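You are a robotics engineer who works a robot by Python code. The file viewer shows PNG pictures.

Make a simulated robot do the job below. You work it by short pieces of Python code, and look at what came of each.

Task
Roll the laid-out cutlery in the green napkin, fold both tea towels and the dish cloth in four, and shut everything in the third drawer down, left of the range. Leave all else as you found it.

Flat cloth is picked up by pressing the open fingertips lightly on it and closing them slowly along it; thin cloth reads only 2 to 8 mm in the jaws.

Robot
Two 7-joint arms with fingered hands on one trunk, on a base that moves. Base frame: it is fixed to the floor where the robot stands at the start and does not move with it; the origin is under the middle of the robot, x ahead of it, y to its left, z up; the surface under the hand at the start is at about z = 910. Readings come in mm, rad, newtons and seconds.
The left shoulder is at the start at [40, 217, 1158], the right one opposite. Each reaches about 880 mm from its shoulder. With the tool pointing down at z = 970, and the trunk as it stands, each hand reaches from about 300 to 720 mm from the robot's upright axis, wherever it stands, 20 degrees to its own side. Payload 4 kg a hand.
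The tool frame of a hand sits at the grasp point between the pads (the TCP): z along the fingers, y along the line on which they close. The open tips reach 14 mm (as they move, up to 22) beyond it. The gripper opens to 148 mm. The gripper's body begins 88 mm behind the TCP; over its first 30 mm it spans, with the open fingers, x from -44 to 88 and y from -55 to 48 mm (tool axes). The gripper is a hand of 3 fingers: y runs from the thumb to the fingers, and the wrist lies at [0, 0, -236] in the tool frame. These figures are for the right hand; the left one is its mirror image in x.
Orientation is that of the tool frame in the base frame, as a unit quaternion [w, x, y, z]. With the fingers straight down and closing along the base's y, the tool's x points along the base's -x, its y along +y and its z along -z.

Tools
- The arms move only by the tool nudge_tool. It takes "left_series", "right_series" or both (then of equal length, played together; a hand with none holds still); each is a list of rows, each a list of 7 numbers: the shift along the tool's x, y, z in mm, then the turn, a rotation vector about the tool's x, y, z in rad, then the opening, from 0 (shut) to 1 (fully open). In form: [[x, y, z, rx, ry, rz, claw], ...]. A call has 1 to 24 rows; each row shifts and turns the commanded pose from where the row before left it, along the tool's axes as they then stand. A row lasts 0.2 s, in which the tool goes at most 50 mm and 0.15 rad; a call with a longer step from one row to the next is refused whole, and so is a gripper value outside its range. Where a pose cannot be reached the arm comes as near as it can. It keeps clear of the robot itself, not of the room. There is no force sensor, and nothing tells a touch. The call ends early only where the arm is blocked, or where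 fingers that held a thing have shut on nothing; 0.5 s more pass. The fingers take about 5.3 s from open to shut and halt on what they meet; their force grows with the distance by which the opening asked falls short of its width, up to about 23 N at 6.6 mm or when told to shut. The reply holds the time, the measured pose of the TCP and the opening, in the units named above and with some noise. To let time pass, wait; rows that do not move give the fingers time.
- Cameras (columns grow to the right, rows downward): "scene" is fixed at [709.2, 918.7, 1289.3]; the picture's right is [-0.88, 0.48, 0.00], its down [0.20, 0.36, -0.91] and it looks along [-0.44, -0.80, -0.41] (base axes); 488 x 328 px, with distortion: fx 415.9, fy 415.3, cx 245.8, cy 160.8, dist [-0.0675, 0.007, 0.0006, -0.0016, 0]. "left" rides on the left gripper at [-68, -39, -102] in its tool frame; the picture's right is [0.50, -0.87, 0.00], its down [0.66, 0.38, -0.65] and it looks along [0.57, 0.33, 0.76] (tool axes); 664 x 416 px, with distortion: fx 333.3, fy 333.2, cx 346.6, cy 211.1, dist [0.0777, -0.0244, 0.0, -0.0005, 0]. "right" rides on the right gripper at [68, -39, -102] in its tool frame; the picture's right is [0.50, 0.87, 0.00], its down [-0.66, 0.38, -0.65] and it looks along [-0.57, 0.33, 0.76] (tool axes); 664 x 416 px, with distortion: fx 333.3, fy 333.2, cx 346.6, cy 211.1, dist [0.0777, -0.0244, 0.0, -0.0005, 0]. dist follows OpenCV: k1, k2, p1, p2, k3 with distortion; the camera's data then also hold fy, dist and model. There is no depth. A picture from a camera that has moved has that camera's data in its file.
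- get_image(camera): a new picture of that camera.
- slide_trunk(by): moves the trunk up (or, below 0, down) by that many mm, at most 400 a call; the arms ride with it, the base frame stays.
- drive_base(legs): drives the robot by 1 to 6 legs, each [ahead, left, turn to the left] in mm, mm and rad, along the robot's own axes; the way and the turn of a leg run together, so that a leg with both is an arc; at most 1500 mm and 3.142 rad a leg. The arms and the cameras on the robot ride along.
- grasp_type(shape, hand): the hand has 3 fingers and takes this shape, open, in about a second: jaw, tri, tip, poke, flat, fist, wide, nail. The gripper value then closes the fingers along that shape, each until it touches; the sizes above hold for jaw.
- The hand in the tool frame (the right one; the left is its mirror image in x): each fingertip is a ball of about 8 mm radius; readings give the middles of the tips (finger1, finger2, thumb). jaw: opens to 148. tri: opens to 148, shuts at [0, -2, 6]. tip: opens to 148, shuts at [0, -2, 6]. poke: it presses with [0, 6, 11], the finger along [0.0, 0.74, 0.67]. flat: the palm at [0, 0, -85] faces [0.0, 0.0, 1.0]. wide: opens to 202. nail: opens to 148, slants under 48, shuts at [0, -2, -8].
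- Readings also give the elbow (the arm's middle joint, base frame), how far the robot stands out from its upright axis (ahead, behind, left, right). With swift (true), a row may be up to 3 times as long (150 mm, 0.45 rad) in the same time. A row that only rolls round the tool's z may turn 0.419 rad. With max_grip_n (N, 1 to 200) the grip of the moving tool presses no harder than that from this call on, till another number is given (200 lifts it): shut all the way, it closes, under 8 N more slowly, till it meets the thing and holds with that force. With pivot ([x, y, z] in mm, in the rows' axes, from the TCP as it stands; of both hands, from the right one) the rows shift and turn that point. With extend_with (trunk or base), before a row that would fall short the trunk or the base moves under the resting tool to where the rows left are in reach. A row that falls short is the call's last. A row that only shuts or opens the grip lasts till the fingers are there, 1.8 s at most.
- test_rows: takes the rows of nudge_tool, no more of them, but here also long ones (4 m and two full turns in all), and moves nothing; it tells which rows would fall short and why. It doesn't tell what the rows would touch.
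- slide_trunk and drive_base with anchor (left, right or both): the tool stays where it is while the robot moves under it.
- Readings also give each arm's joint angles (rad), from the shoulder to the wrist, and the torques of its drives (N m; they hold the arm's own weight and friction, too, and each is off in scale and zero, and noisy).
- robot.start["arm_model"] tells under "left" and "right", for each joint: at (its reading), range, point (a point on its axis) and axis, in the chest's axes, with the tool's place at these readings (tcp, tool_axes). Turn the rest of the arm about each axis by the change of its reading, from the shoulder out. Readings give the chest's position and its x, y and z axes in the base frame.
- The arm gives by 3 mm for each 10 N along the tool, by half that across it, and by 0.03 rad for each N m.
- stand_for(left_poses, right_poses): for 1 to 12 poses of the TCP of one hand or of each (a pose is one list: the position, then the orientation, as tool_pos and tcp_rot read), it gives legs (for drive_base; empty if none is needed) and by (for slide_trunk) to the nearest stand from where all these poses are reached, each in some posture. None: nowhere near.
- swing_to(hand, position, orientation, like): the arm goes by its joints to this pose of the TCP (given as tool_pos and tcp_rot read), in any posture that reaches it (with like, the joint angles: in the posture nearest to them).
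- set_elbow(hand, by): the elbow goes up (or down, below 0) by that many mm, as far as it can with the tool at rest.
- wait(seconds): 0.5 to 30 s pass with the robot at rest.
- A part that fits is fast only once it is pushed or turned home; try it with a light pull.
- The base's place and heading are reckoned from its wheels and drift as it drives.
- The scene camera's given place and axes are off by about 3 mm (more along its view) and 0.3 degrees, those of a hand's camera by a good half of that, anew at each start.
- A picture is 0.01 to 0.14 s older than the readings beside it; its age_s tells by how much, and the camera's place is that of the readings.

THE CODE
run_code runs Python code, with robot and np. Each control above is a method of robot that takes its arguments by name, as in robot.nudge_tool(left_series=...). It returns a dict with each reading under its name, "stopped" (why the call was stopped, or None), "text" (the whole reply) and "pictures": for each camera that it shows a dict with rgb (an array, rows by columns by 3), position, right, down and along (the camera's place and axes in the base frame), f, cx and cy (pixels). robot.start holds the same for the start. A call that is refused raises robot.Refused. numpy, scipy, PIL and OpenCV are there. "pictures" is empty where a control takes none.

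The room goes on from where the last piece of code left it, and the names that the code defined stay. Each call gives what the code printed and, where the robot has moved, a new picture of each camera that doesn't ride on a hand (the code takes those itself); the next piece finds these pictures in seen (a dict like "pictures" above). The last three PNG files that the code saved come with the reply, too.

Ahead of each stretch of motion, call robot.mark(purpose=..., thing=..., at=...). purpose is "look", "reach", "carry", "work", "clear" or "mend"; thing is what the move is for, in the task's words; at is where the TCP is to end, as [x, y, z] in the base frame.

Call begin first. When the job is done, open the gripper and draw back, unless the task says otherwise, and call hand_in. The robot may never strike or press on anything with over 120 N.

Request:
begin()

```text
The code runs in /workdir/runs/start0.
time: 0.0
left_tool_pos: [348.0, 489.8, 1071.0]
left_tcp_rot: [0.0, 0.0, 1.0, 0.0]
left_grip_width: 147.8
left_shape: jaw
left_fingertips: [[-71.2, 41.1, 5.8], [70.8, 41.0, 6.2], [0.3, -81.3, 5.5]]
left_joint angles: [1.669, -0.021, 1.161, 1.88, 0.36, 2.501, 1.808]
left_joint torques: [18.44, -0.01, -9.2, -0.21, -0.09, 0.11, 0.14]
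left_elbow: [403.0, 236.0, 1206.0]
right_tool_pos: [380.7, 45.9, 1138.3]
right_tcp_rot: [0.0, 0.0, 1.0, 0.0]
right_grip_width: 147.8
right_shape: jaw
right_fingertips: [[71.0, 40.6, 6.3], [-71.0, 41.4, 6.5], [-0.5, -81.4, 6.1]]
right_joint angles: [2.049, 0.12, -1.44, 1.686, -1.785, 2.08, 2.491]
right_joint torques: [15.08, 2.53, 5.9, -2.14, -0.2, 0.0, -0.05]
right_elbow: [363.0, -231.0, 1330.0]
trunk travel left (down, up): [-329.0, 177.0]
robot x, y, heading: [-4.6, -1.8, -0.002]
stands out: [470.0, 280.0, 540.0, 290.0]
chest position: [5.2, 1.4, 1157.4]
chest axes: [[1.0, 0.0, -0.0045], [0.0, 1.0, -0.0012], [0.0045, 0.0012, 1.0]]
at 0 s; pictures: scene
```

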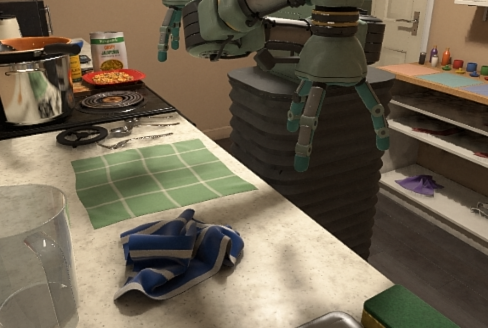

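```python
from PIL import Image
import cv2, json
print({k:v for k,v in robot.start.items() if k not in('pictures','text')})
def save(p,name,s=2):
    im=Image.fromarray(np.asarray(p['rgb']).astype(np.uint8))
    im=im.resize((im.width*s,im.height*s),Image.LANCZOS); im.save(name)
P={}
for c in ['scene','left','right']:
    r=robot.get_image(camera=c)
    P[c]=r['pictures'][c]
    print({k:v for k,v in P[c].items() if k!='rgb'})
    save(P[c],c+'.png',3 if c=='scene' else 2)
print(r['text'])
```

```text
{'stopped': None, 'time': 0.0, 'left_tool_pos': [348.0, 489.8, 1071.0], 'left_tcp_rot': [0.0, 0.0, 1.0, 0.0], 'left_grip_width': 147.8, 'left_shape': 'jaw', 'left_fingertips': [[-71.2, 41.1, 5.8], [70.8, 41.0, 6.2], [0.3, -81.3, 5.5]], 'left_joint angles': [1.669, -0.021, 1.161, 1.88, 0.36, 2.501, 1.808], 'left_joint torques': [18.44, -0.01, -9.2, -0.21, -0.09, 0.11, 0.14], 'left_elbow': [403.0, 236.0, 1206.0], 'right_tool_pos': [380.7, 45.9, 1138.3], 'right_tcp_rot': [0.0, 0.0, 1.0, 0.0], 'right_grip_width': 147.8, 'right_shape': 'jaw', 'right_fingertips': [[71.0, 40.6, 6.3], [-71.0, 41.4, 6.5], [-0.5, -81.4, 6.1]], 'right_joint angles': [2.049, 0.12, -1.44, 1.686, -1.785, 2.08, 2.491], 'right_joint torques': [15.08, 2.53, 5.9, -2.14, -0.2, 0.0, -0.05], 'right_elbow': [363.0, -231.0, 1330.0], 'trunk travel left (down, up)': [-329.0, 177.0], 'robot x, y, heading': [-4.6, -1.8, -0.002], 'stands out': [470.0, 280.0, 540.0, 290.0], 'chest position': [5.2, 1.4, 1157.4], 'chest axes': [[1.0, 0.0, -0.0045], [0.0, 1.0, -0.0012], [0.0045, 0.0012, 1.0]], 'arm_model': {'left': {'at': [1.66923, -0.02164, 1.16099, 1.87955, 0.35919, 2.50088, 1.80868], 'range': [[-1.15192, 2.96706], [-0.40143, 2.56563], [-2.56563, 2.56563], [0.03491, 2.51327], [-2.86234, 2.86234], [-2.86234, 2.86234], [-3.00197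, 3.00197]], 'point': [[34.8, 145.0, 1.2], [34.8, 215.2, 1.2], [143.7, 212.8, 12.5], [397.3, 234.8, 50.8], [397.0, 320.7, 88.4], [336.1, 486.9, 154.4], [336.6, 487.0, 99.4]], 'axis': [[0.0, -1.0, -0.0012], [-0.1027, -0.0012, 0.9947], [-0.9945, 0.0218, -0.1027], [-0.1028, -0.3995, 0.9109], [0.3223, -0.8798, -0.3494], [-0.2086, -0.8423, 0.4969], [-0.0091, -0.0016, 1.0]], 'slides': [False, False, False, False, False, False, False], 'tcp': [338.3, 487.3, -81.3], 'tool_axes': [[-1.0, 0.0, -0.0091], [0.0, 1.0, 0.0016], [0.0091, 0.0016, -1.0]]}, 'right': {'at': [2.04832, 0.1206, -1.44042, 1.68599, -1.7853, 2.08131, 2.49006], 'range': [[-1.15192, 2.96706], [-0.40143, 2.56563], [-2.56563, 2.56563], [0.03491, 2.51327], [-2.86234, 2.86234], [-2.86234, 2.86234], [-3.00197, 3.00197]], 'point': [[34.8, -147.8, 0.8], [34.8, -217.9, 0.7], [131.1, -231.2, 51.1], [357.4, -232.5, 173.9], [378.8, -144.6, 198.7], [368.3, 42.7, 220.9], [368.8, 42.8, 165.9]], 'axis': [[0.0, -1.0, -0.0012], [0.4636, 0.0011, -0.886], [0.8796, -0.1208, 0.4601], [-0.4736, -0.1301, 0.8711], [-0.0559, 0.9915, 0.1176], [-0.6844, 0.5258, -0.5052], [0.0088, 0.002, -1.0]], 'slides': [False, False, False, False, False, False, False], 'tcp': [370.3, 43.2, -14.7], 'tool_axes': [[-1.0, -0.0005, -0.0088], [-0.0005, 1.0, 0.002], [0.0088, 0.002, -1.0]]}}}
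{'position': array([ 709.2,  918.7, 1289.3]), 'right': array([-0.8751,  0.484 ,  0.    ]), 'down': array([ 0.2003,  0.3621, -0.9104]), 'along': array([-0.4406, -0.7966, -0.4138]), 'f': 415.9, 'cx': 245.8, 'cy': 160.8, 'fy': 415.3, 'dist': array([-0.0675,  0.007 ,  0.0006, -0.0016,  0.    ]), 'model': 'radial', 'age_s': 0.05}
{'position': array([ 415.7,  451.5, 1173.8]), 'right': array([-4.988e-01, -8.667e-01,  3.000e-04]), 'down': array([-0.6561,  0.3778,  0.6533]), 'along': array([-0.5663,  0.3256, -0.7572]), 'f': 333.3, 'cx': 346.6, 'cy': 211.1, 'fy': 333.2, 'dist': array([ 0.0777, -0.0244,  0.    , -0.0005,  0.    ]), 'model': 'radial', 'age_s': 0.055}
{'position': array([ 312.9,    7. , 1240.8]), 'right': array([-5.017e-01,  8.651e-01, -2.000e-04]), 'down': array([0.6545, 0.3797, 0.6538]), 'along': array([ 0.5657,  0.3279, -0.7567]), 'f': 333.3, 'cx': 346.6, 'cy': 211.1, 'fy': 333.2, 'dist': array([ 0.0777, -0.0244,  0.    , -0.0005,  0.    ]), 'model': 'radial', 'age_s': 0.034}
taken
at 0 s; pictures: scene.png, left.png, right.png
```

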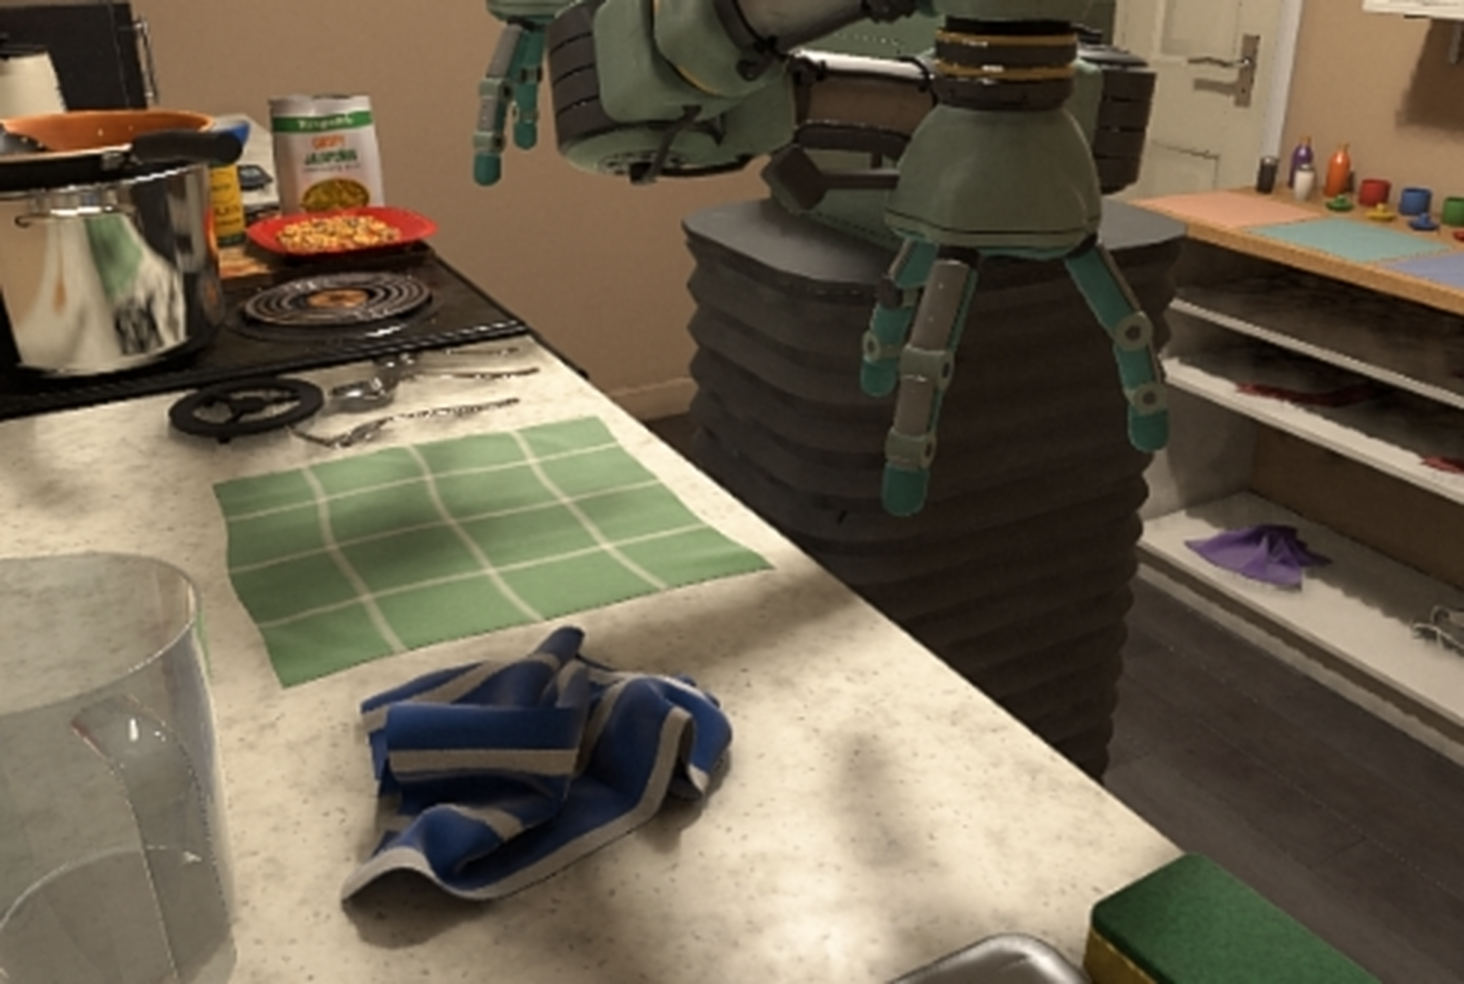

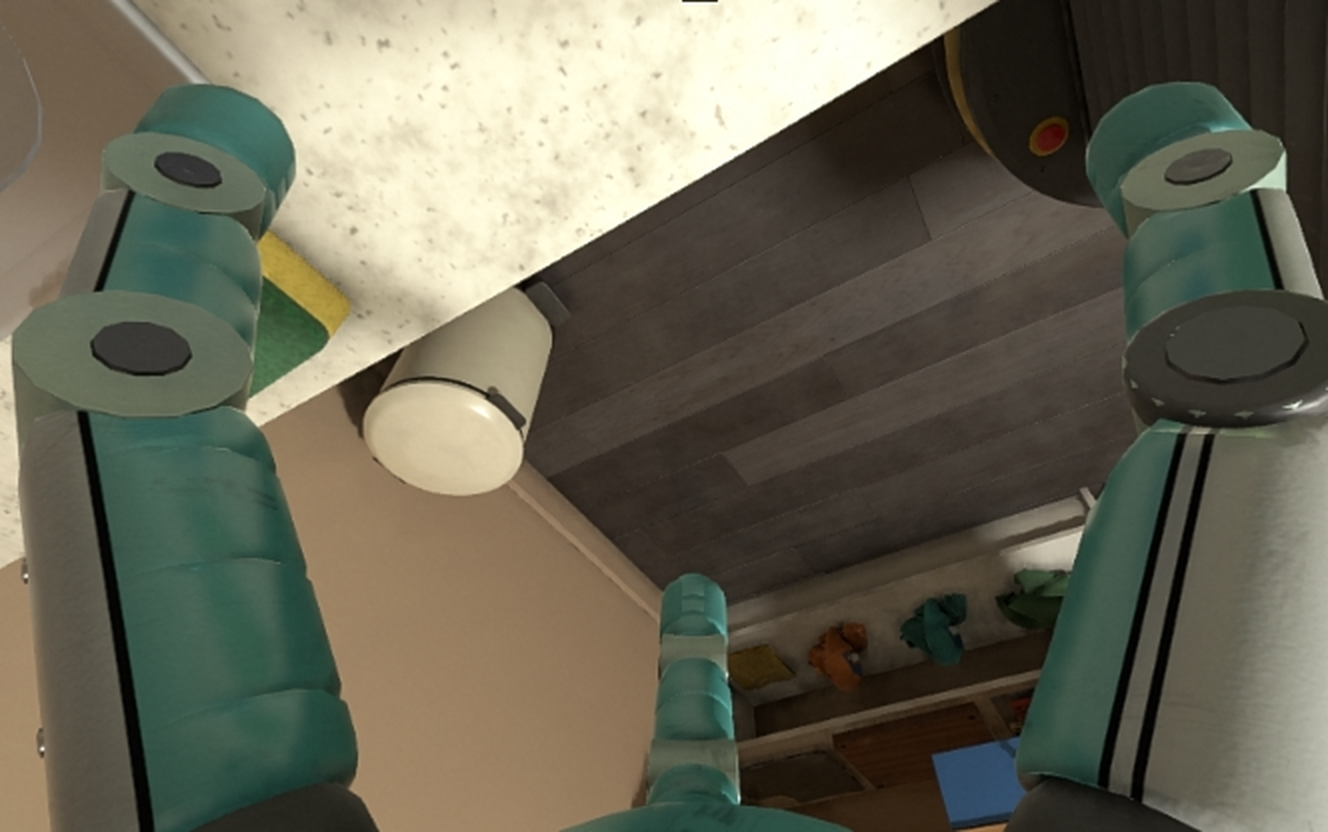

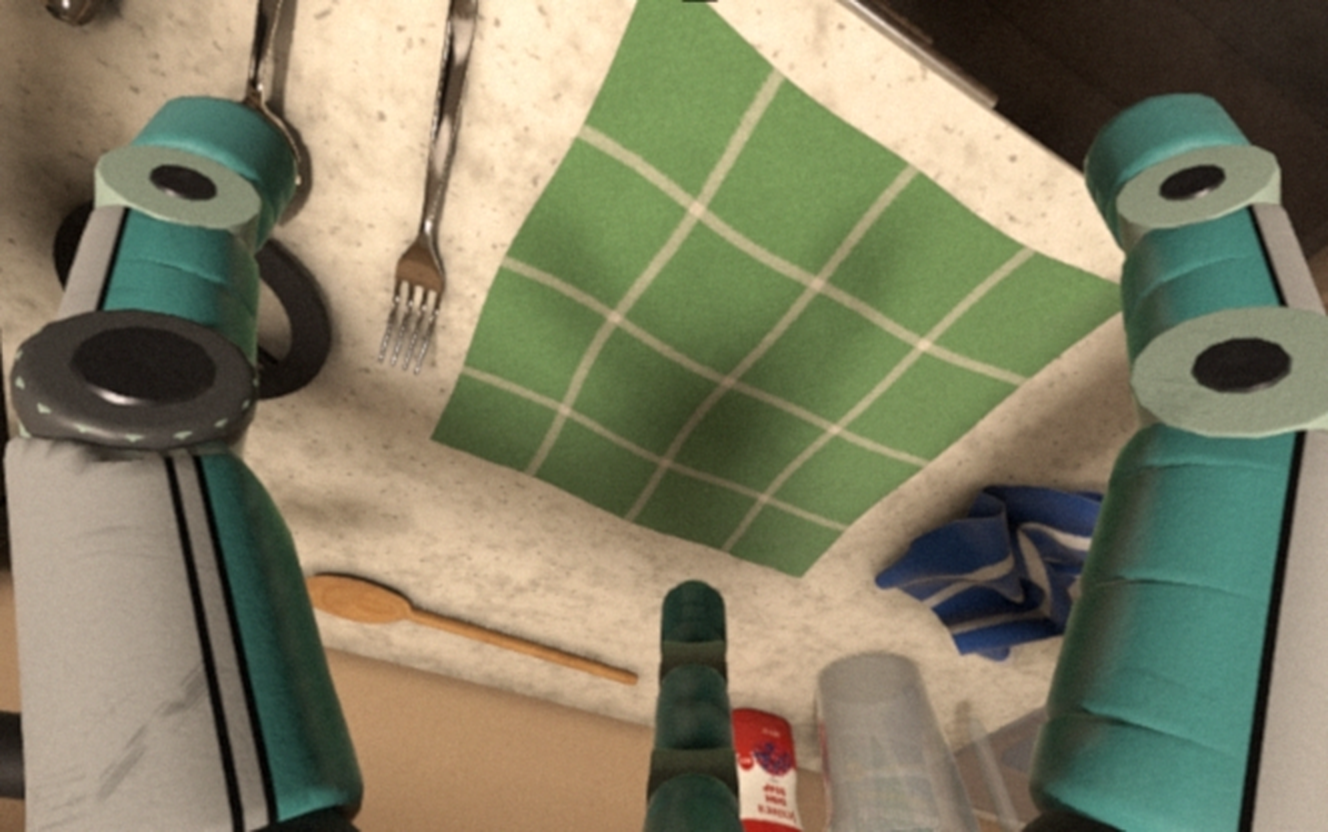

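```python
from scipy.spatial.transform import Rotation as Rot
from PIL import ImageDraw
def K(p): return np.array([[p['f'],0,p['cx']],[0,p.get('fy',p['f']),p['cy']],[0,0,1.]])
def Rm(p): return np.array([p['right'],p['down'],p['along']],float)
def ray(p,u,v):
    q=cv2.undistortPoints(np.array([[[u,v]]],float),K(p),np.array(p['dist'],float))[0,0]
    d=Rm(p).T@np.array([q[0],q[1],1.]); return d/np.linalg.norm(d)
def bp(p,u,v,z=910,s=1,ax=2):
    if s!=1: u=(u+.5)/s-.5; v=(v+.5)/s-.5
    d=ray(p,u,v); o=np.array(p['position'],float); return o+d*(z-o[ax])/d[ax]
def proj(p,X):
    X=np.atleast_2d(np.array(X,float)); c=(X-np.array(p['position']))@Rm(p).T
    x=c[:,0]/c[:,2]; y=c[:,1]/c[:,2]; r2=x*x+y*y; k1,k2,p1,p2,k3=p['dist']
    rad=1+k1*r2+k2*r2*r2+k3*r2**3
    xd=x*rad+2*p1*x*y+p2*(r2+2*x*x); yd=y*rad+p1*(r2+2*y*y)+2*p2*x*y
    uv=np.c_[xd*p['f']+p['cx'],yd*p.get('fy',p['f'])+p['cy']]
    uv[(c[:,2]<=1)|(r2>2.2)]=-1e4
    return uv
def tri(obs):
    A=np.zeros((3,3));b=np.zeros(3)
    L=[]
    for p,u,v,s in obs:
        d=ray(p,(u+.5)/s-.5,(v+.5)/s-.5);o=np.array(p['position']);M=np.eye(3)-np.outer(d,d);A+=M;b+=M@o;L.append((M,o))
    X=np.linalg.solve(A,b); return X,[round(float(np.linalg.norm(M@(X-o))),1) for M,o in L]
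def ortho(p,name=None,xr=(250,900),yr=(-350,750),z=910,s=1.3,grid=50):
    # top view: x up, y left
    H=int((xr[1]-xr[0])*s);W=int((yr[1]-yr[0])*s)
    vv,uu=np.mgrid[0:H,0:W]
    X=np.c_[(xr[1]-vv/s).ravel(),(yr[1]-uu/s).ravel(),np.full(H*W,z)]
    uv=proj(p,X).astype(np.float32)
    im=cv2.remap(np.asarray(p['rgb']).astype(np.uint8),uv[:,0].reshape(H,W),uv[:,1].reshape(H,W),cv2.INTER_CUBIC)
    if name is None: return im
    I=Image.fromarray(im); d=ImageDraw.Draw(I,'RGBA')
    if grid:
      for x in range(int(np.ceil(xr[0]/grid)*grid),xr[1]+1,grid):
        d.line([(0,(xr[1]-x)*s),(W,(xr[1]-x)*s)],fill=(255,0,0,70)); d.text((2,(xr[1]-x)*s),str(x),fill=(255,0,255,255))
      for y in range(int(np.ceil(yr[0]/grid)*grid),yr[1]+1,grid):
        d.line([((yr[1]-y)*s,0),((yr[1]-y)*s,H)],fill=(255,0,0,70)); d.text(((yr[1]-y)*s+2,2),str(y),fill=(255,0,255,255))
    I.save(name); return I
ortho(P['scene'],'o1.png'); ortho(P['right'],'o2.png'); ortho(P['left'],'o3.png',xr=(100,800),yr=(100,1100))
```

```text
at 0 s; pictures: o1.png, o2.png, o3.png
```

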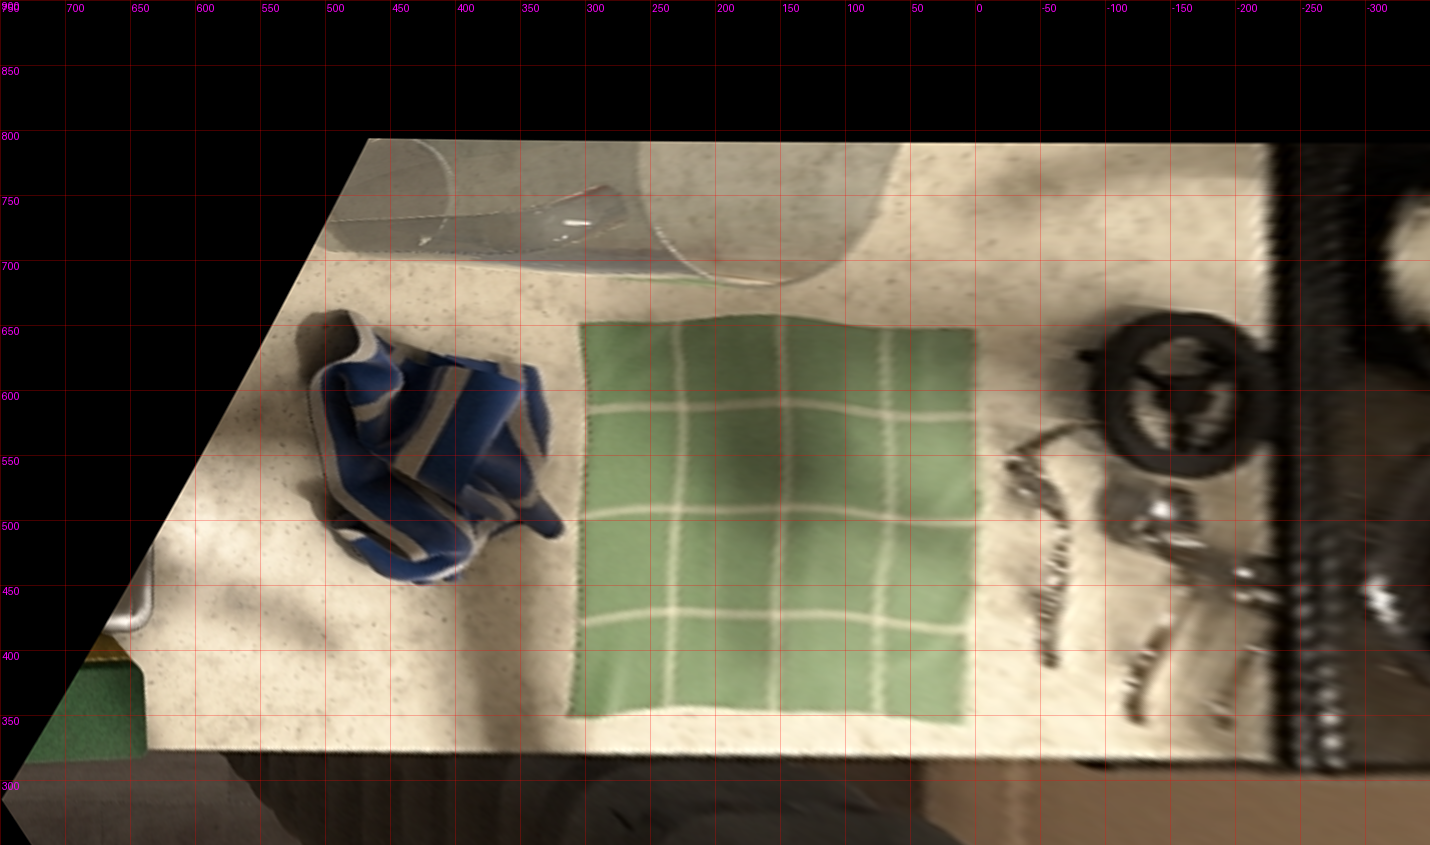

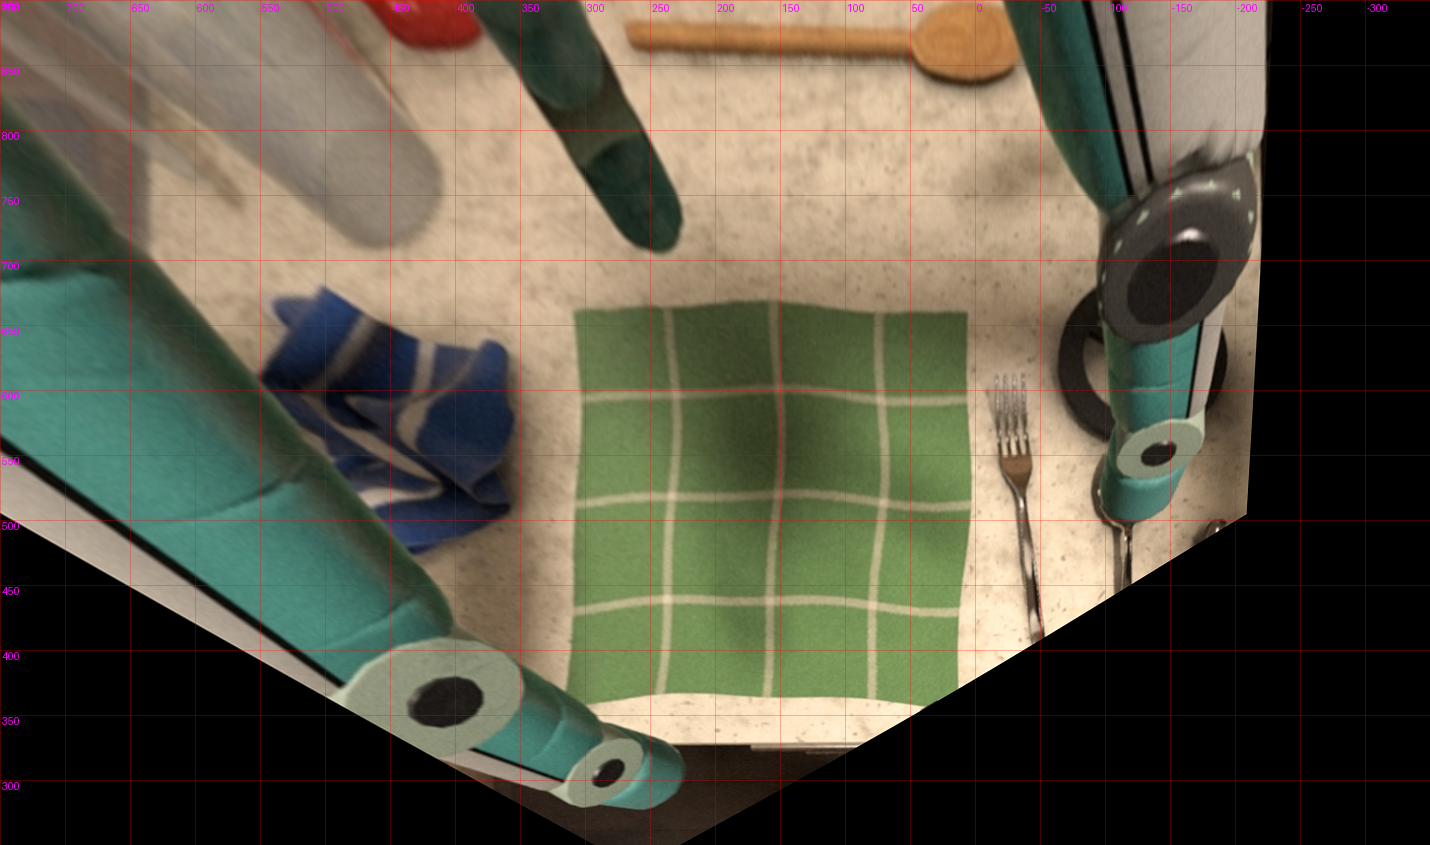

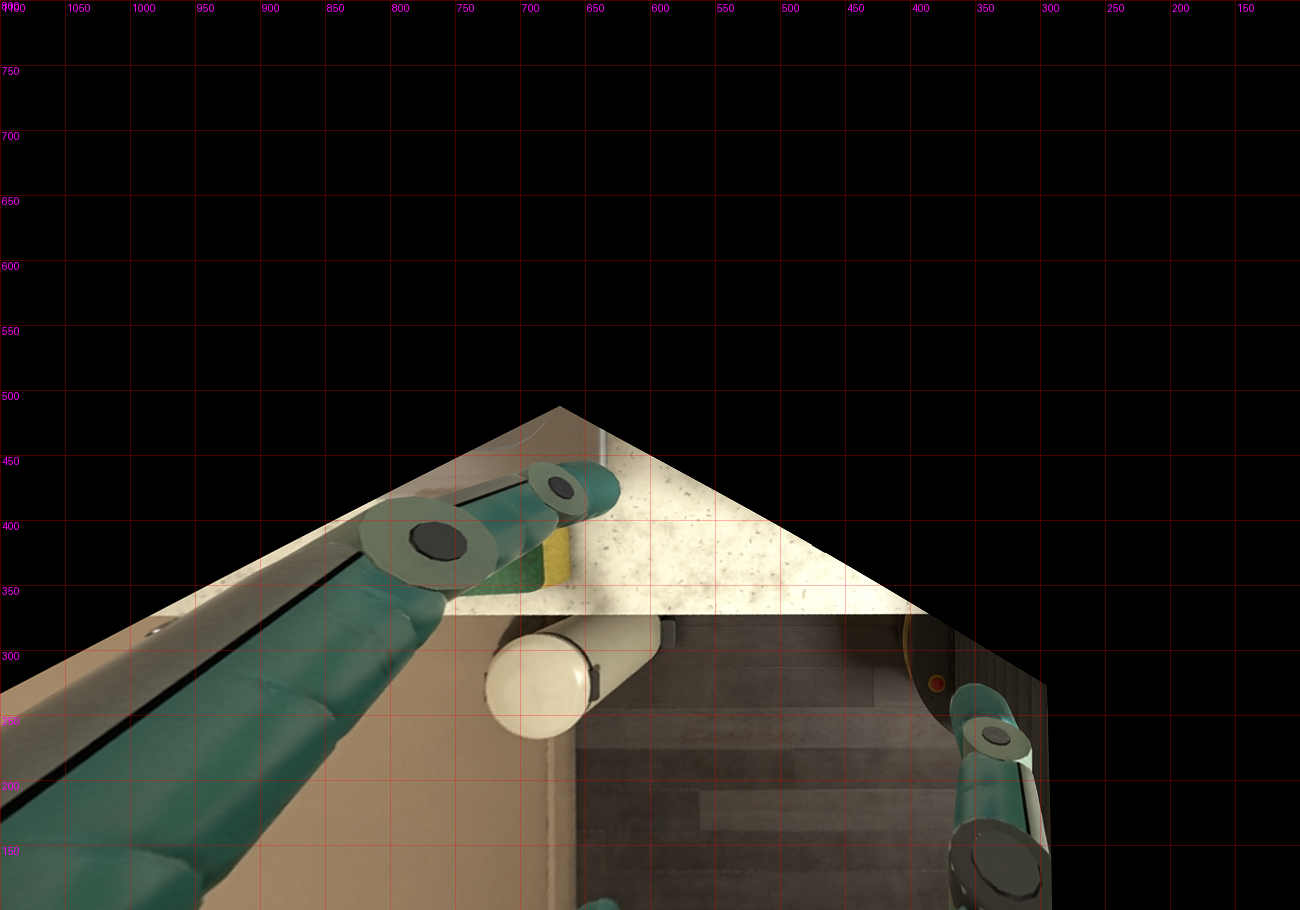

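```python
for a,b in [((213,484),(431,438)),((284,687),(803,577)),((333,547),(664,464)),((452,521),(727,383)),((568,503),(817,285)),((612,548),(924,344)),((490,571),(833,429))]:
    print(tri([(P['scene'],*a,3),(P['right'],*b,2)]))
def crop(p,box,name,s=5):
    im=Image.fromarray(np.asarray(p['rgb']).astype(np.uint8)).crop(box); im.resize((im.width*s,im.height*s),Image.BICUBIC).save(name)
crop(P['left'],(300,220,600,416),'c1.png',5)
crop(P['scene'],(360,30,488,260),'c2.png',5)
crop(P['scene'],(0,0,260,180),'c3.png',6)
```

```text
(array([649.14855314,   7.80567274, 915.40585707]), [3.0, 3.0])
(array([653.11180523, 307.17429815, 913.57850454]), [1.8, 1.8])
(array([594.23979583, 150.27608904, 914.29518481]), [4.3, 4.3])
(array([513.97869171, 151.14058863, 914.18544003]), [4.5, 4.5])
(array([433.06643272, 159.67869595, 911.97542282]), [5.1, 5.1])
(array([433.61147893, 238.08287475, 911.30818137]), [5.1, 5.1])
(array([513.36228219, 231.55394457, 912.61810064]), [3.7, 3.7])
at 0 s; pictures: c1.png, c2.png, c3.png
```

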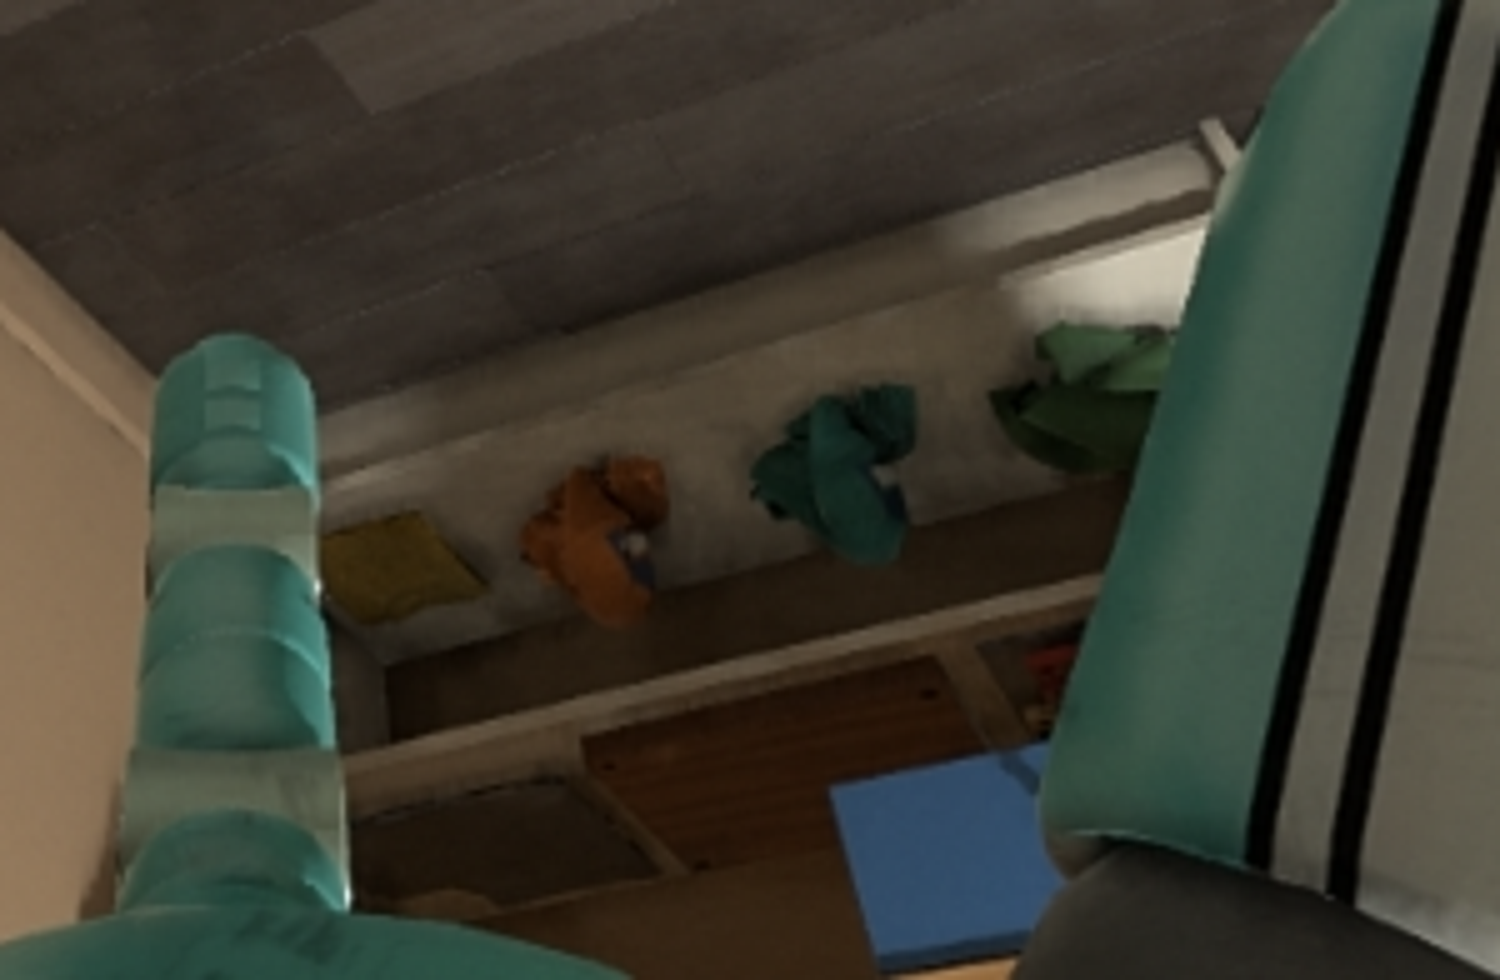

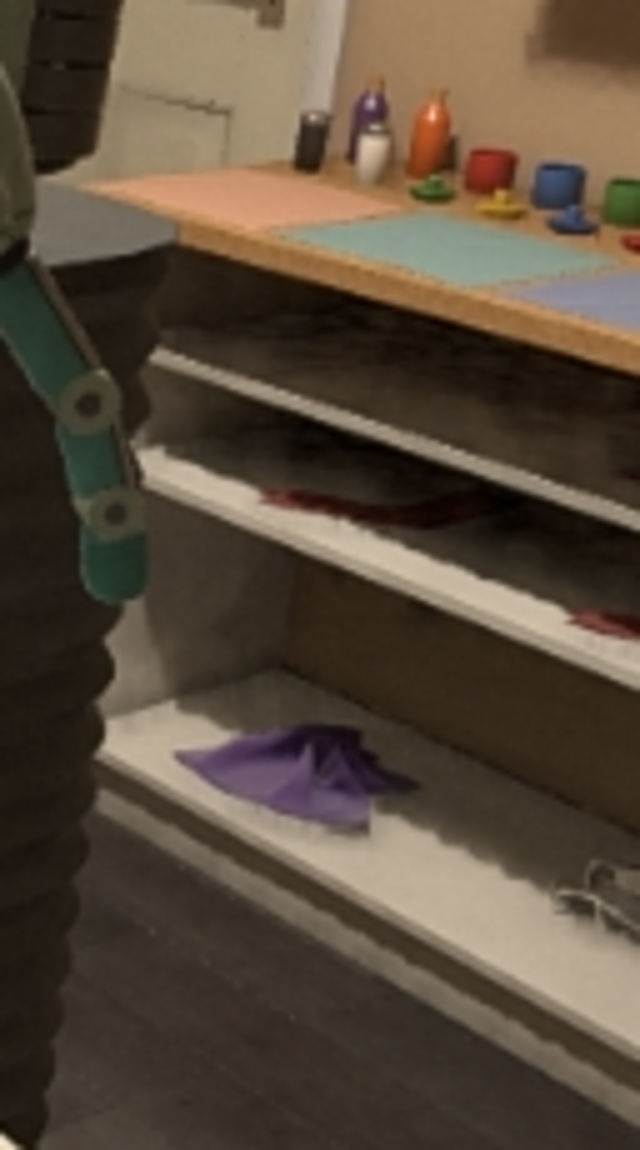

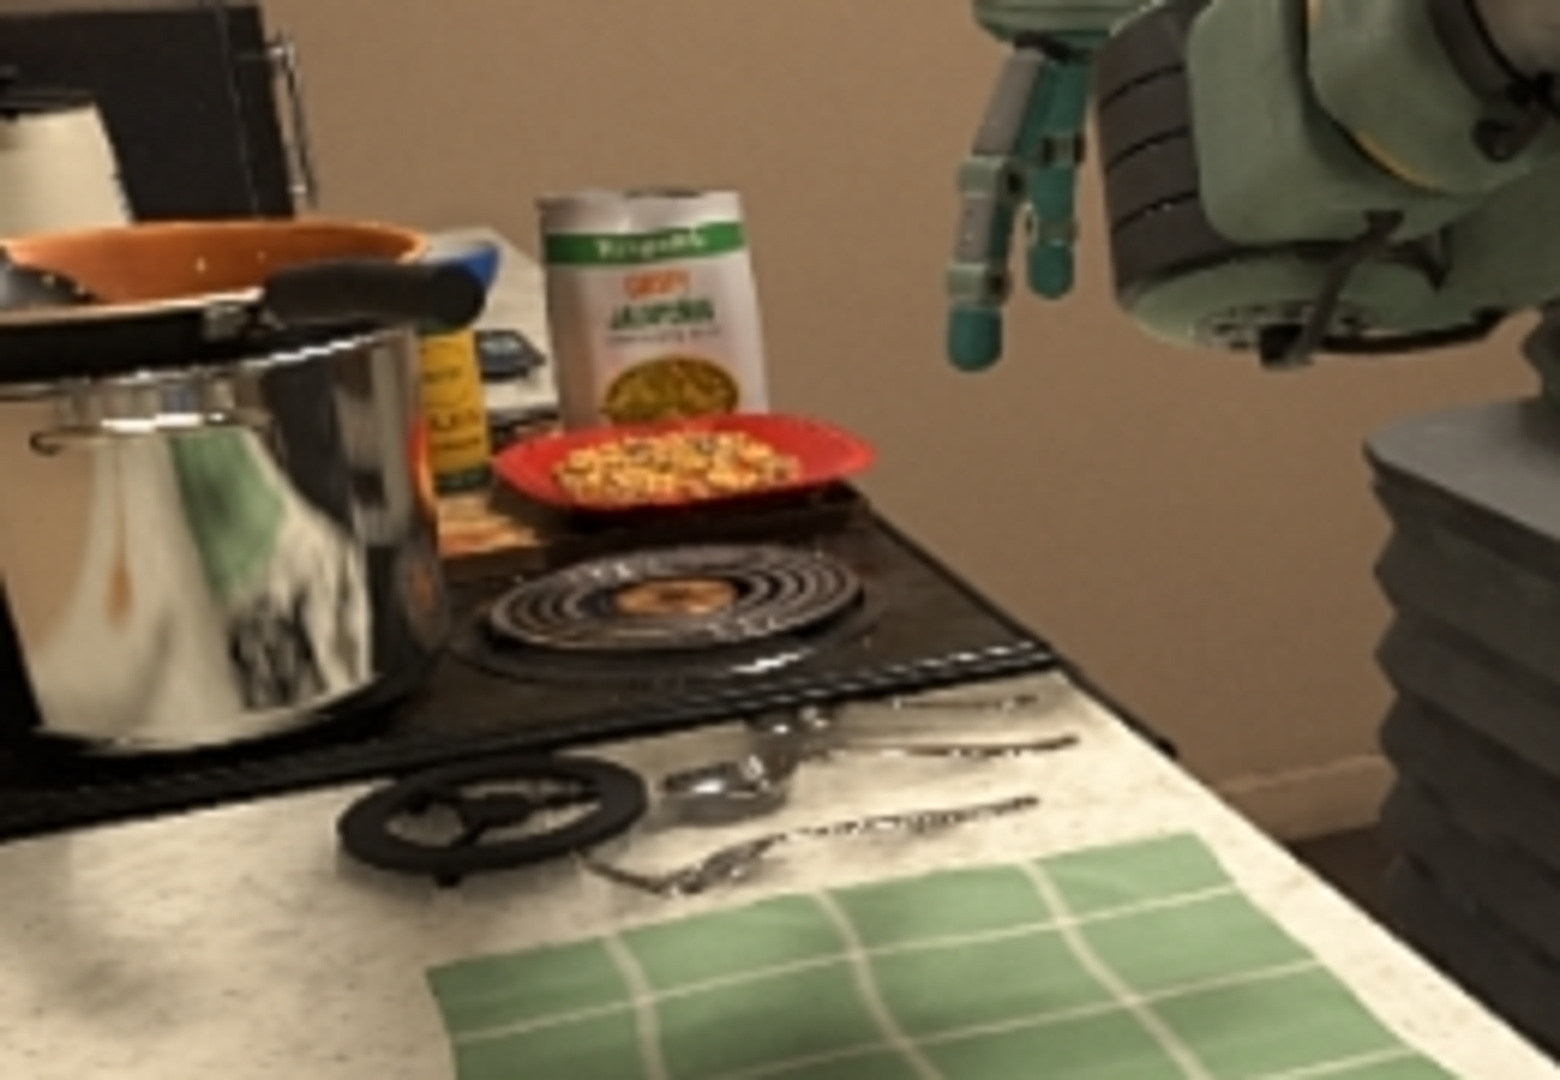

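```python
from scipy.spatial.transform import Slerp
from scipy.optimize import least_squares
from scipy.interpolate import PchipInterpolator
np.set_printoptions(precision=2,suppress=True,linewidth=160)
AM=robot.start['arm_model']
S={'r':robot.start}
def q2R(q): return Rot.from_quat([q[1],q[2],q[3],q[0]]).as_matrix()
def R2q(R):
    q=Rot.from_matrix(R).as_quat(); return [float(q[3]),float(q[0]),float(q[1]),float(q[2])]
R0=np.array([[-1,0,0],[0,1,0],[0,0,-1.]])
def Rz(d): return Rot.from_euler('z',d,degrees=True).as_matrix()
def down(yaw=0,tilt=0,az=0):
    # fingers down, turned by yaw about base z; then fingers leaned by tilt deg toward azimuth az
    a=np.radians(az); ax=np.array([np.sin(a),-np.cos(a),0])
    return Rot.from_rotvec(ax*np.radians(tilt)).as_matrix()@Rz(yaw)@R0
def fk(h,q,r=None):
    r=r or S['r']; m=AM[h]; Rc=np.eye(3); t=np.zeros(3); pts=[]
    for i in range(7):
        p=np.array(m['point'][i]); a=np.array(m['axis'][i]); a=a/np.linalg.norm(a)
        pts.append(Rc@p+t)
        Ri=Rot.from_rotvec(a*(q[i]-m['at'][i])).as_matrix()
        t=t+Rc@(p-Ri@p); Rc=Rc@Ri
    C=np.array(r['chest axes']).T; c=np.array(r['chest position'])
    return C@(Rc@np.array(m['tcp'])+t)+c, C@Rc@np.array(m['tool_axes']).T, np.array(pts)@C.T+c
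def ik(h,p,R,q0=None,r=None,w=3):
    q0=np.array(q0 if q0 is not None else S['r'][h+'_joint angles'],float); rg=np.array(AM[h]['range'])
    def f(q):
        pp,RR,_=fk(h,q,r); return np.r_[pp-p,300*Rot.from_matrix(RR.T@R).as_rotvec(),w*(q-q0)]
    s=least_squares(f,np.clip(q0,rg[:,0]+.03,rg[:,1]-.03),bounds=(rg[:,0]+.02,rg[:,1]-.02))
    return s.x,np.linalg.norm(s.fun[:6])
CMD={h:[np.array(robot.start[h+'_tool_pos'],float),q2R(robot.start[h+'_tcp_rot']),1.0] for h in('left','right')}
def meas(h): return np.array(S['r'][h+'_tool_pos'],float),q2R(S['r'][h+'_tcp_rot'])
def sync(h):
    p,R=meas(h); CMD[h][0]=p; CMD[h][1]=R
def show(r=None):
    r=r or S['r']
    for h in('left','right'):
        p,R=meas(h); e=p-CMD[h][0]; ea=Rot.from_matrix(R@CMD[h][1].T).as_rotvec()
        print(h[0].upper(),p,'err',e,np.degrees(ea).round(1),'w',r[h+'_grip_width'],'q',np.array(r[h+'_joint angles']),'elb',r[h+'_elbow'])
    print('t',r['time'],'stopped',r['stopped'],'base',r['robot x, y, heading'],'chest',r['chest position'])
def poses(h,wps,start=None,smooth=True):
    # wps: (pos|None,R|None,claw|None,nrows); returns per-row poses
    p,R,c=start or CMD[h]; T=[0];Ps=[np.array(p,float)];Rs=[R];Cs=[c]
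    for w in wps:
        T.append(T[-1]+w[3]); Ps.append(Ps[-1] if w[0] is None else np.array(w[0],float)); Rs.append(Rs[-1] if w[1] is None else w[1]); Cs.append(Cs[-1] if w[2] is None else w[2])
    t=np.arange(1,T[-1]+1); Ps=np.array(Ps)
    if smooth and len(T)>2: PP=PchipInterpolator(T,Ps)(t)
    else: PP=np.c_[[np.interp(t,T,Ps[:,i]) for i in range(3)]].T
    RR=Slerp(T,Rot.from_matrix(np.array(Rs)))(t).as_matrix(); CC=np.interp(t,T,Cs)
    return [(PP[i],RR[i],float(CC[i])) for i in range(len(t))]
def rows(ps,start):
    p,R,c=start; out=[]
    for p2,R2,c2 in ps:
        out.append([*map(float,R.T@(p2-p)),*map(float,Rot.from_matrix(R.T@R2).as_rotvec()),float(np.clip(c2,0,1))]); p,R=p2,R2
    return out
def play(L=None,R=None,test=False,quiet=False,**kw):
    D={h:ps for h,ps in(('left',L),('right',R)) if ps}
    n=max(len(v) for v in D.values())
    for h in D: D[h]=D[h]+[D[h][-1]]*(n-len(D[h]))
    RW={h:rows(D[h],CMD[h]) for h in D}
    for h in RW:
        a=np.array(RW[h]); ms=np.linalg.norm(a[:,:3],axis=1).max(); mr=np.linalg.norm(a[:,3:6],axis=1).max()
        if test: print(h,'rows',n,'max step',round(ms,1),round(mr,3))
    if test:
        k=int(np.ceil(n/24)); idx=sorted(set(list(range(k-1,n,k))+[n-1]))[-24:]
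        r=robot.test_rows(**{h+'_series':rows([D[h][i] for i in idx],CMD[h]) for h in D}); print(r['text']); return r
    if not kw.get('swift'):
        for h in RW:
            a=np.array(RW[h]); roll=(np.abs(a[:,:5]).max(1)<1e-6)
            assert np.linalg.norm(a[:,:3],axis=1).max()<=50 and (np.linalg.norm(a[~roll,3:6],axis=1)<=0.15).all(),('too long',h,np.linalg.norm(a[:,:3],axis=1),np.linalg.norm(a[:,3:6],axis=1))
    for i in range(0,n,24):
        r=robot.nudge_tool(**{h+'_series':RW[h][i:i+24] for h in D},**kw); S['r']=r
        for h in D:
            e=D[h][min(i+23,n-1)]; CMD[h]=[e[0].copy(),e[1].copy(),e[2]]
        if r['stopped']:
            print('STOP',r['text']); break
    if not quiet: show()
    return r
def go(L=None,R=None,smooth=True,**kw):
    return play(poses('left',L,smooth=smooth) if L else None,poses('right',R,smooth=smooth) if R else None,**kw)
HIST=[]
def pic(c,name=None,s=2,flip=False):
    r=robot.get_image(camera=c); p=r['pictures'][c]; P[c]=p; HIST.append((c,p))
    if name!='':
        save(p,name or c+'.png',3 if c=='scene' and s==2 else s)
    return p
P0=dict(P)
for h in('left','right'):
    print(fk(h,robot.start[h+'_joint angles']))
for yaw in(-120,-90,-60,0,60,120,180):
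    print(yaw,ik('right',np.array([430,-100,950.]),down(yaw)),ik('left',np.array([450,350,950.]),down(yaw)))
r=go(R=[([330,-110,1150],down(-60),1,8)],L=[([400,490,1150],down(-90),1,12)],test=True)
```

```text
(array([ 343.05,  488.81, 1073.88]), array([[-1.  , -0.  ,  0.01],
       [-0.  ,  1.  ,  0.  ],
       [-0.01,  0.  , -1.  ]]), array([[  40.01,  146.4 , 1158.27],
       [  40.01,  216.6 , 1158.19],
       [ 148.96,  214.29, 1168.97],
       [ 402.73,  236.5 , 1206.05],
       [ 402.51,  322.44, 1243.53],
       [ 341.73,  488.67, 1309.59],
       [ 342.03,  488.71, 1254.59]]))
(array([ 375.35,   45.04, 1141.25]), array([[-1.  , -0.  ,  0.01],
       [-0.  ,  1.  ,  0.  ],
       [-0.01,  0.  , -1.  ]]), array([[  40.  , -146.4 , 1158.22],
       [  40.  , -216.5 , 1158.2 ],
       [ 136.5 , -229.67, 1208.26],
       [ 363.27, -230.67, 1330.21],
       [ 384.7 , -142.73, 1354.83],
       [ 374.14,   44.59, 1376.86],
       [ 374.46,   44.67, 1321.86]]))
-120 (array([ 1.43,  0.35, -1.16,  1.2 , -2.84,  2.84,  2.98]), np.float64(168.5431712028672)) (array([ 1.99, -0.38,  2.06,  1.89,  0.88,  1.37,  0.89]), np.float64(0.19605112090638727))
-90 (array([ 1.31,  0.45, -1.03,  1.74, -2.84,  2.83,  2.98]), np.float64(78.71676085725755)) (array([ 1.28, -0.38,  1.08,  1.89,  0.59,  2.69,  0.6 ]), np.float64(0.22125761879830685))
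-60 (array([ 1.29,  0.45, -1.1 ,  1.99, -2.77,  2.63,  2.98]), np.float64(0.11991391329167063)) (array([ 1.28, -0.38,  1.08,  1.89,  0.59,  2.69,  1.12]), np.float64(0.14237067530592892))
0 (array([ 1.71,  0.52, -1.66,  1.99, -2.04,  1.82,  2.46]), np.float64(0.03236121971290354)) (array([ 1.26, -0.37,  1.05,  1.89,  0.52,  2.78,  2.09]), np.float64(0.03282367487530333))
60 (array([ 1.79,  0.51, -1.77,  1.99, -1.95,  1.7 ,  1.45]), np.float64(0.05174427827260178)) (array([ 1.26, -0.36,  1.05,  1.94,  0.45,  2.84,  2.98]), np.float64(18.902552396213927))
120 (array([ 1.85,  0.5 , -1.85,  1.99, -1.88,  1.61,  0.43]), np.float64(0.10752247107929389)) (array([ 1.45, -0.2 ,  1.3 ,  2.49,  0.3 ,  2.84,  2.98]), np.float64(190.7813300944631))
180 (array([ 1.89,  0.49, -1.9 ,  1.99, -1.83,  1.55, -0.6 ]), np.float64(0.16987592448436456)) (array([1.55, 0.43, 1.96, 2.49, 0.46, 2.84, 2.98]), np.float64(357.4815455696863))
left rows 12 max step 7.9 0.131
right rows 12 max step 20.5 0.131
every row is in reach
left fingertips at the last pose, as now bent (base frame): [[440.0, 418.0, 1146.0], [440.0, 560.0, 1146.0], [317.0, 489.0, 1146.0]]
right fingertips at the last pose, as now bent (base frame): [[329.0, -29.0, 1145.0], [400.0, -152.0, 1145.0], [258.0, -152.0, 1145.0]]
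at 0 s; pictures: scene
```

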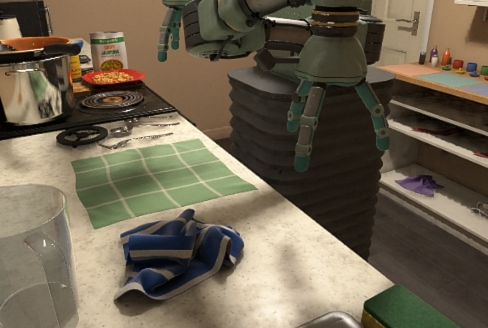

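```python
def vcam(h,p,R):
    sg=1 if h=='right' else -1
    pos=np.array([68*sg,-39,-102.]); right=np.array([.5,.866*sg,0]); dn=np.array([-.655*sg,.379,-.654]); al=np.array([-.566*sg,.327,.757])
    return dict(position=np.array(p)+R@pos,right=R@right,down=R@dn,along=R@al,f=333.3,fy=333.2,cx=346.6,cy=211.1,dist=[0.0777,-0.0244,0,-0.0005,0])
pts=[[290,-250,780],[290,-600,780],[290,-980,780],[290,-600,500],[450,-110,910],[330,100,400]]
for p,R in [([330,-110,1150],down(-60)),([330,-110,1150],down(-60,30,-130)),([340,-110,1130],down(-60,25,-150)),([340,-110,1130],down(-75,20,-150))]:
    print(proj(vcam('right',p,R),pts).round().tolist(),ik('right',np.array(p),R))
pts=[[600,850,900],[880,850,1100],[600,600,1400],[330,900,800],[500,1300,910],[550,450,910]]
for p,R in [([400,490,1150],down(-90)),([400,490,1150],down(-90,20,60)),([400,490,1150],down(-90,30,60))]:
    print(proj(vcam('left',p,R),pts).round().tolist(),ik('left',np.array(p),R))
```

```text
[[234.0, 35.0], [63.0, 154.0], [-62.0, 239.0], [145.0, 87.0], [400.0, 135.0], [448.0, -111.0]] (array([ 1.81,  0.47, -1.03,  1.98, -2.32,  2.84,  2.98]), np.float64(35.133495450807594))
[[389.0, 61.0], [244.0, 134.0], [163.0, 173.0], [319.0, 98.0], [515.0, 186.0], [699.0, -63.0]] (array([ 2.06,  0.29, -1.57,  1.77, -1.96,  2.76,  2.98]), np.float64(0.09299029958940652))
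[[340.0, 93.0], [191.0, 172.0], [95.0, 220.0], [272.0, 136.0], [473.0, 204.0], [591.0, -6.0]] (array([ 1.86,  0.38, -1.35,  1.78, -2.09,  2.83,  2.98]), np.float64(0.11778879207480344))
[[338.0, 86.0], [223.0, 199.0], [155.0, 263.0], [288.0, 144.0], [498.0, 160.0], [583.0, -105.0]] (array([ 1.95,  0.39, -1.45,  1.68, -2.15,  2.84,  2.98]), np.float64(45.88137226817662))
[[351.0, 291.0], [191.0, 460.0], [-10000.0, -10000.0], [496.0, 214.0], [483.0, 384.0], [195.0, 75.0]] (array([ 2.06, -0.08,  1.47,  1.55,  0.36,  2.12,  0.89]), np.float64(0.03515438260025667))
[[350.0, 197.0], [221.0, 328.0], [-10000.0, -10000.0], [503.0, 119.0], [466.0, 267.0], [161.0, -34.0]] (array([ 1.85, -0.23,  1.17,  1.87,  0.72,  2.01,  0.75]), np.float64(0.05752701963864148))
[[351.0, 151.0], [227.0, 275.0], [166.0, 660.0], [513.0, 65.0], [463.0, 216.0], [131.0, -106.0]] (array([ 1.71, -0.26,  1.03,  2.03,  0.87,  2.02,  0.68]), np.float64(0.06917888101932074))
at 0 s; pictures: none, as the robot has not moved
```

```python
robot.mark(purpose='look',thing='tea towels and dish cloth',at=[340,-110,1140])
go(R=[([340,-110,1140],down(-55,28,-135),1,12)],L=[([400,470,1150],down(-90,18,60),1,12)])
pic('left');pic('right')
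```

```text
L [ 398.6  468.8 1151.9] err [-1.4 -1.2  1.9] [-0.1 -0.1  0.1] w 147.8 q [ 1.9  -0.28  1.21  1.9   0.66  1.99  0.77] elb [376.0, 144.0, 1284.0]
R [ 338.8 -111.1 1141. ] err [-1.2 -1.1  1. ] [0.1 0.  0.1] w 147.8 q [ 2.14  0.32 -1.69  1.78 -1.71  2.49  3.01] elb [342.0, -304.0, 1347.0]
t 3.8 stopped None base [-4.6, -1.8, -0.002] chest [5.1, 0.3, 1157.4]
at 4 s; pictures: scene, left.png, right.png
```

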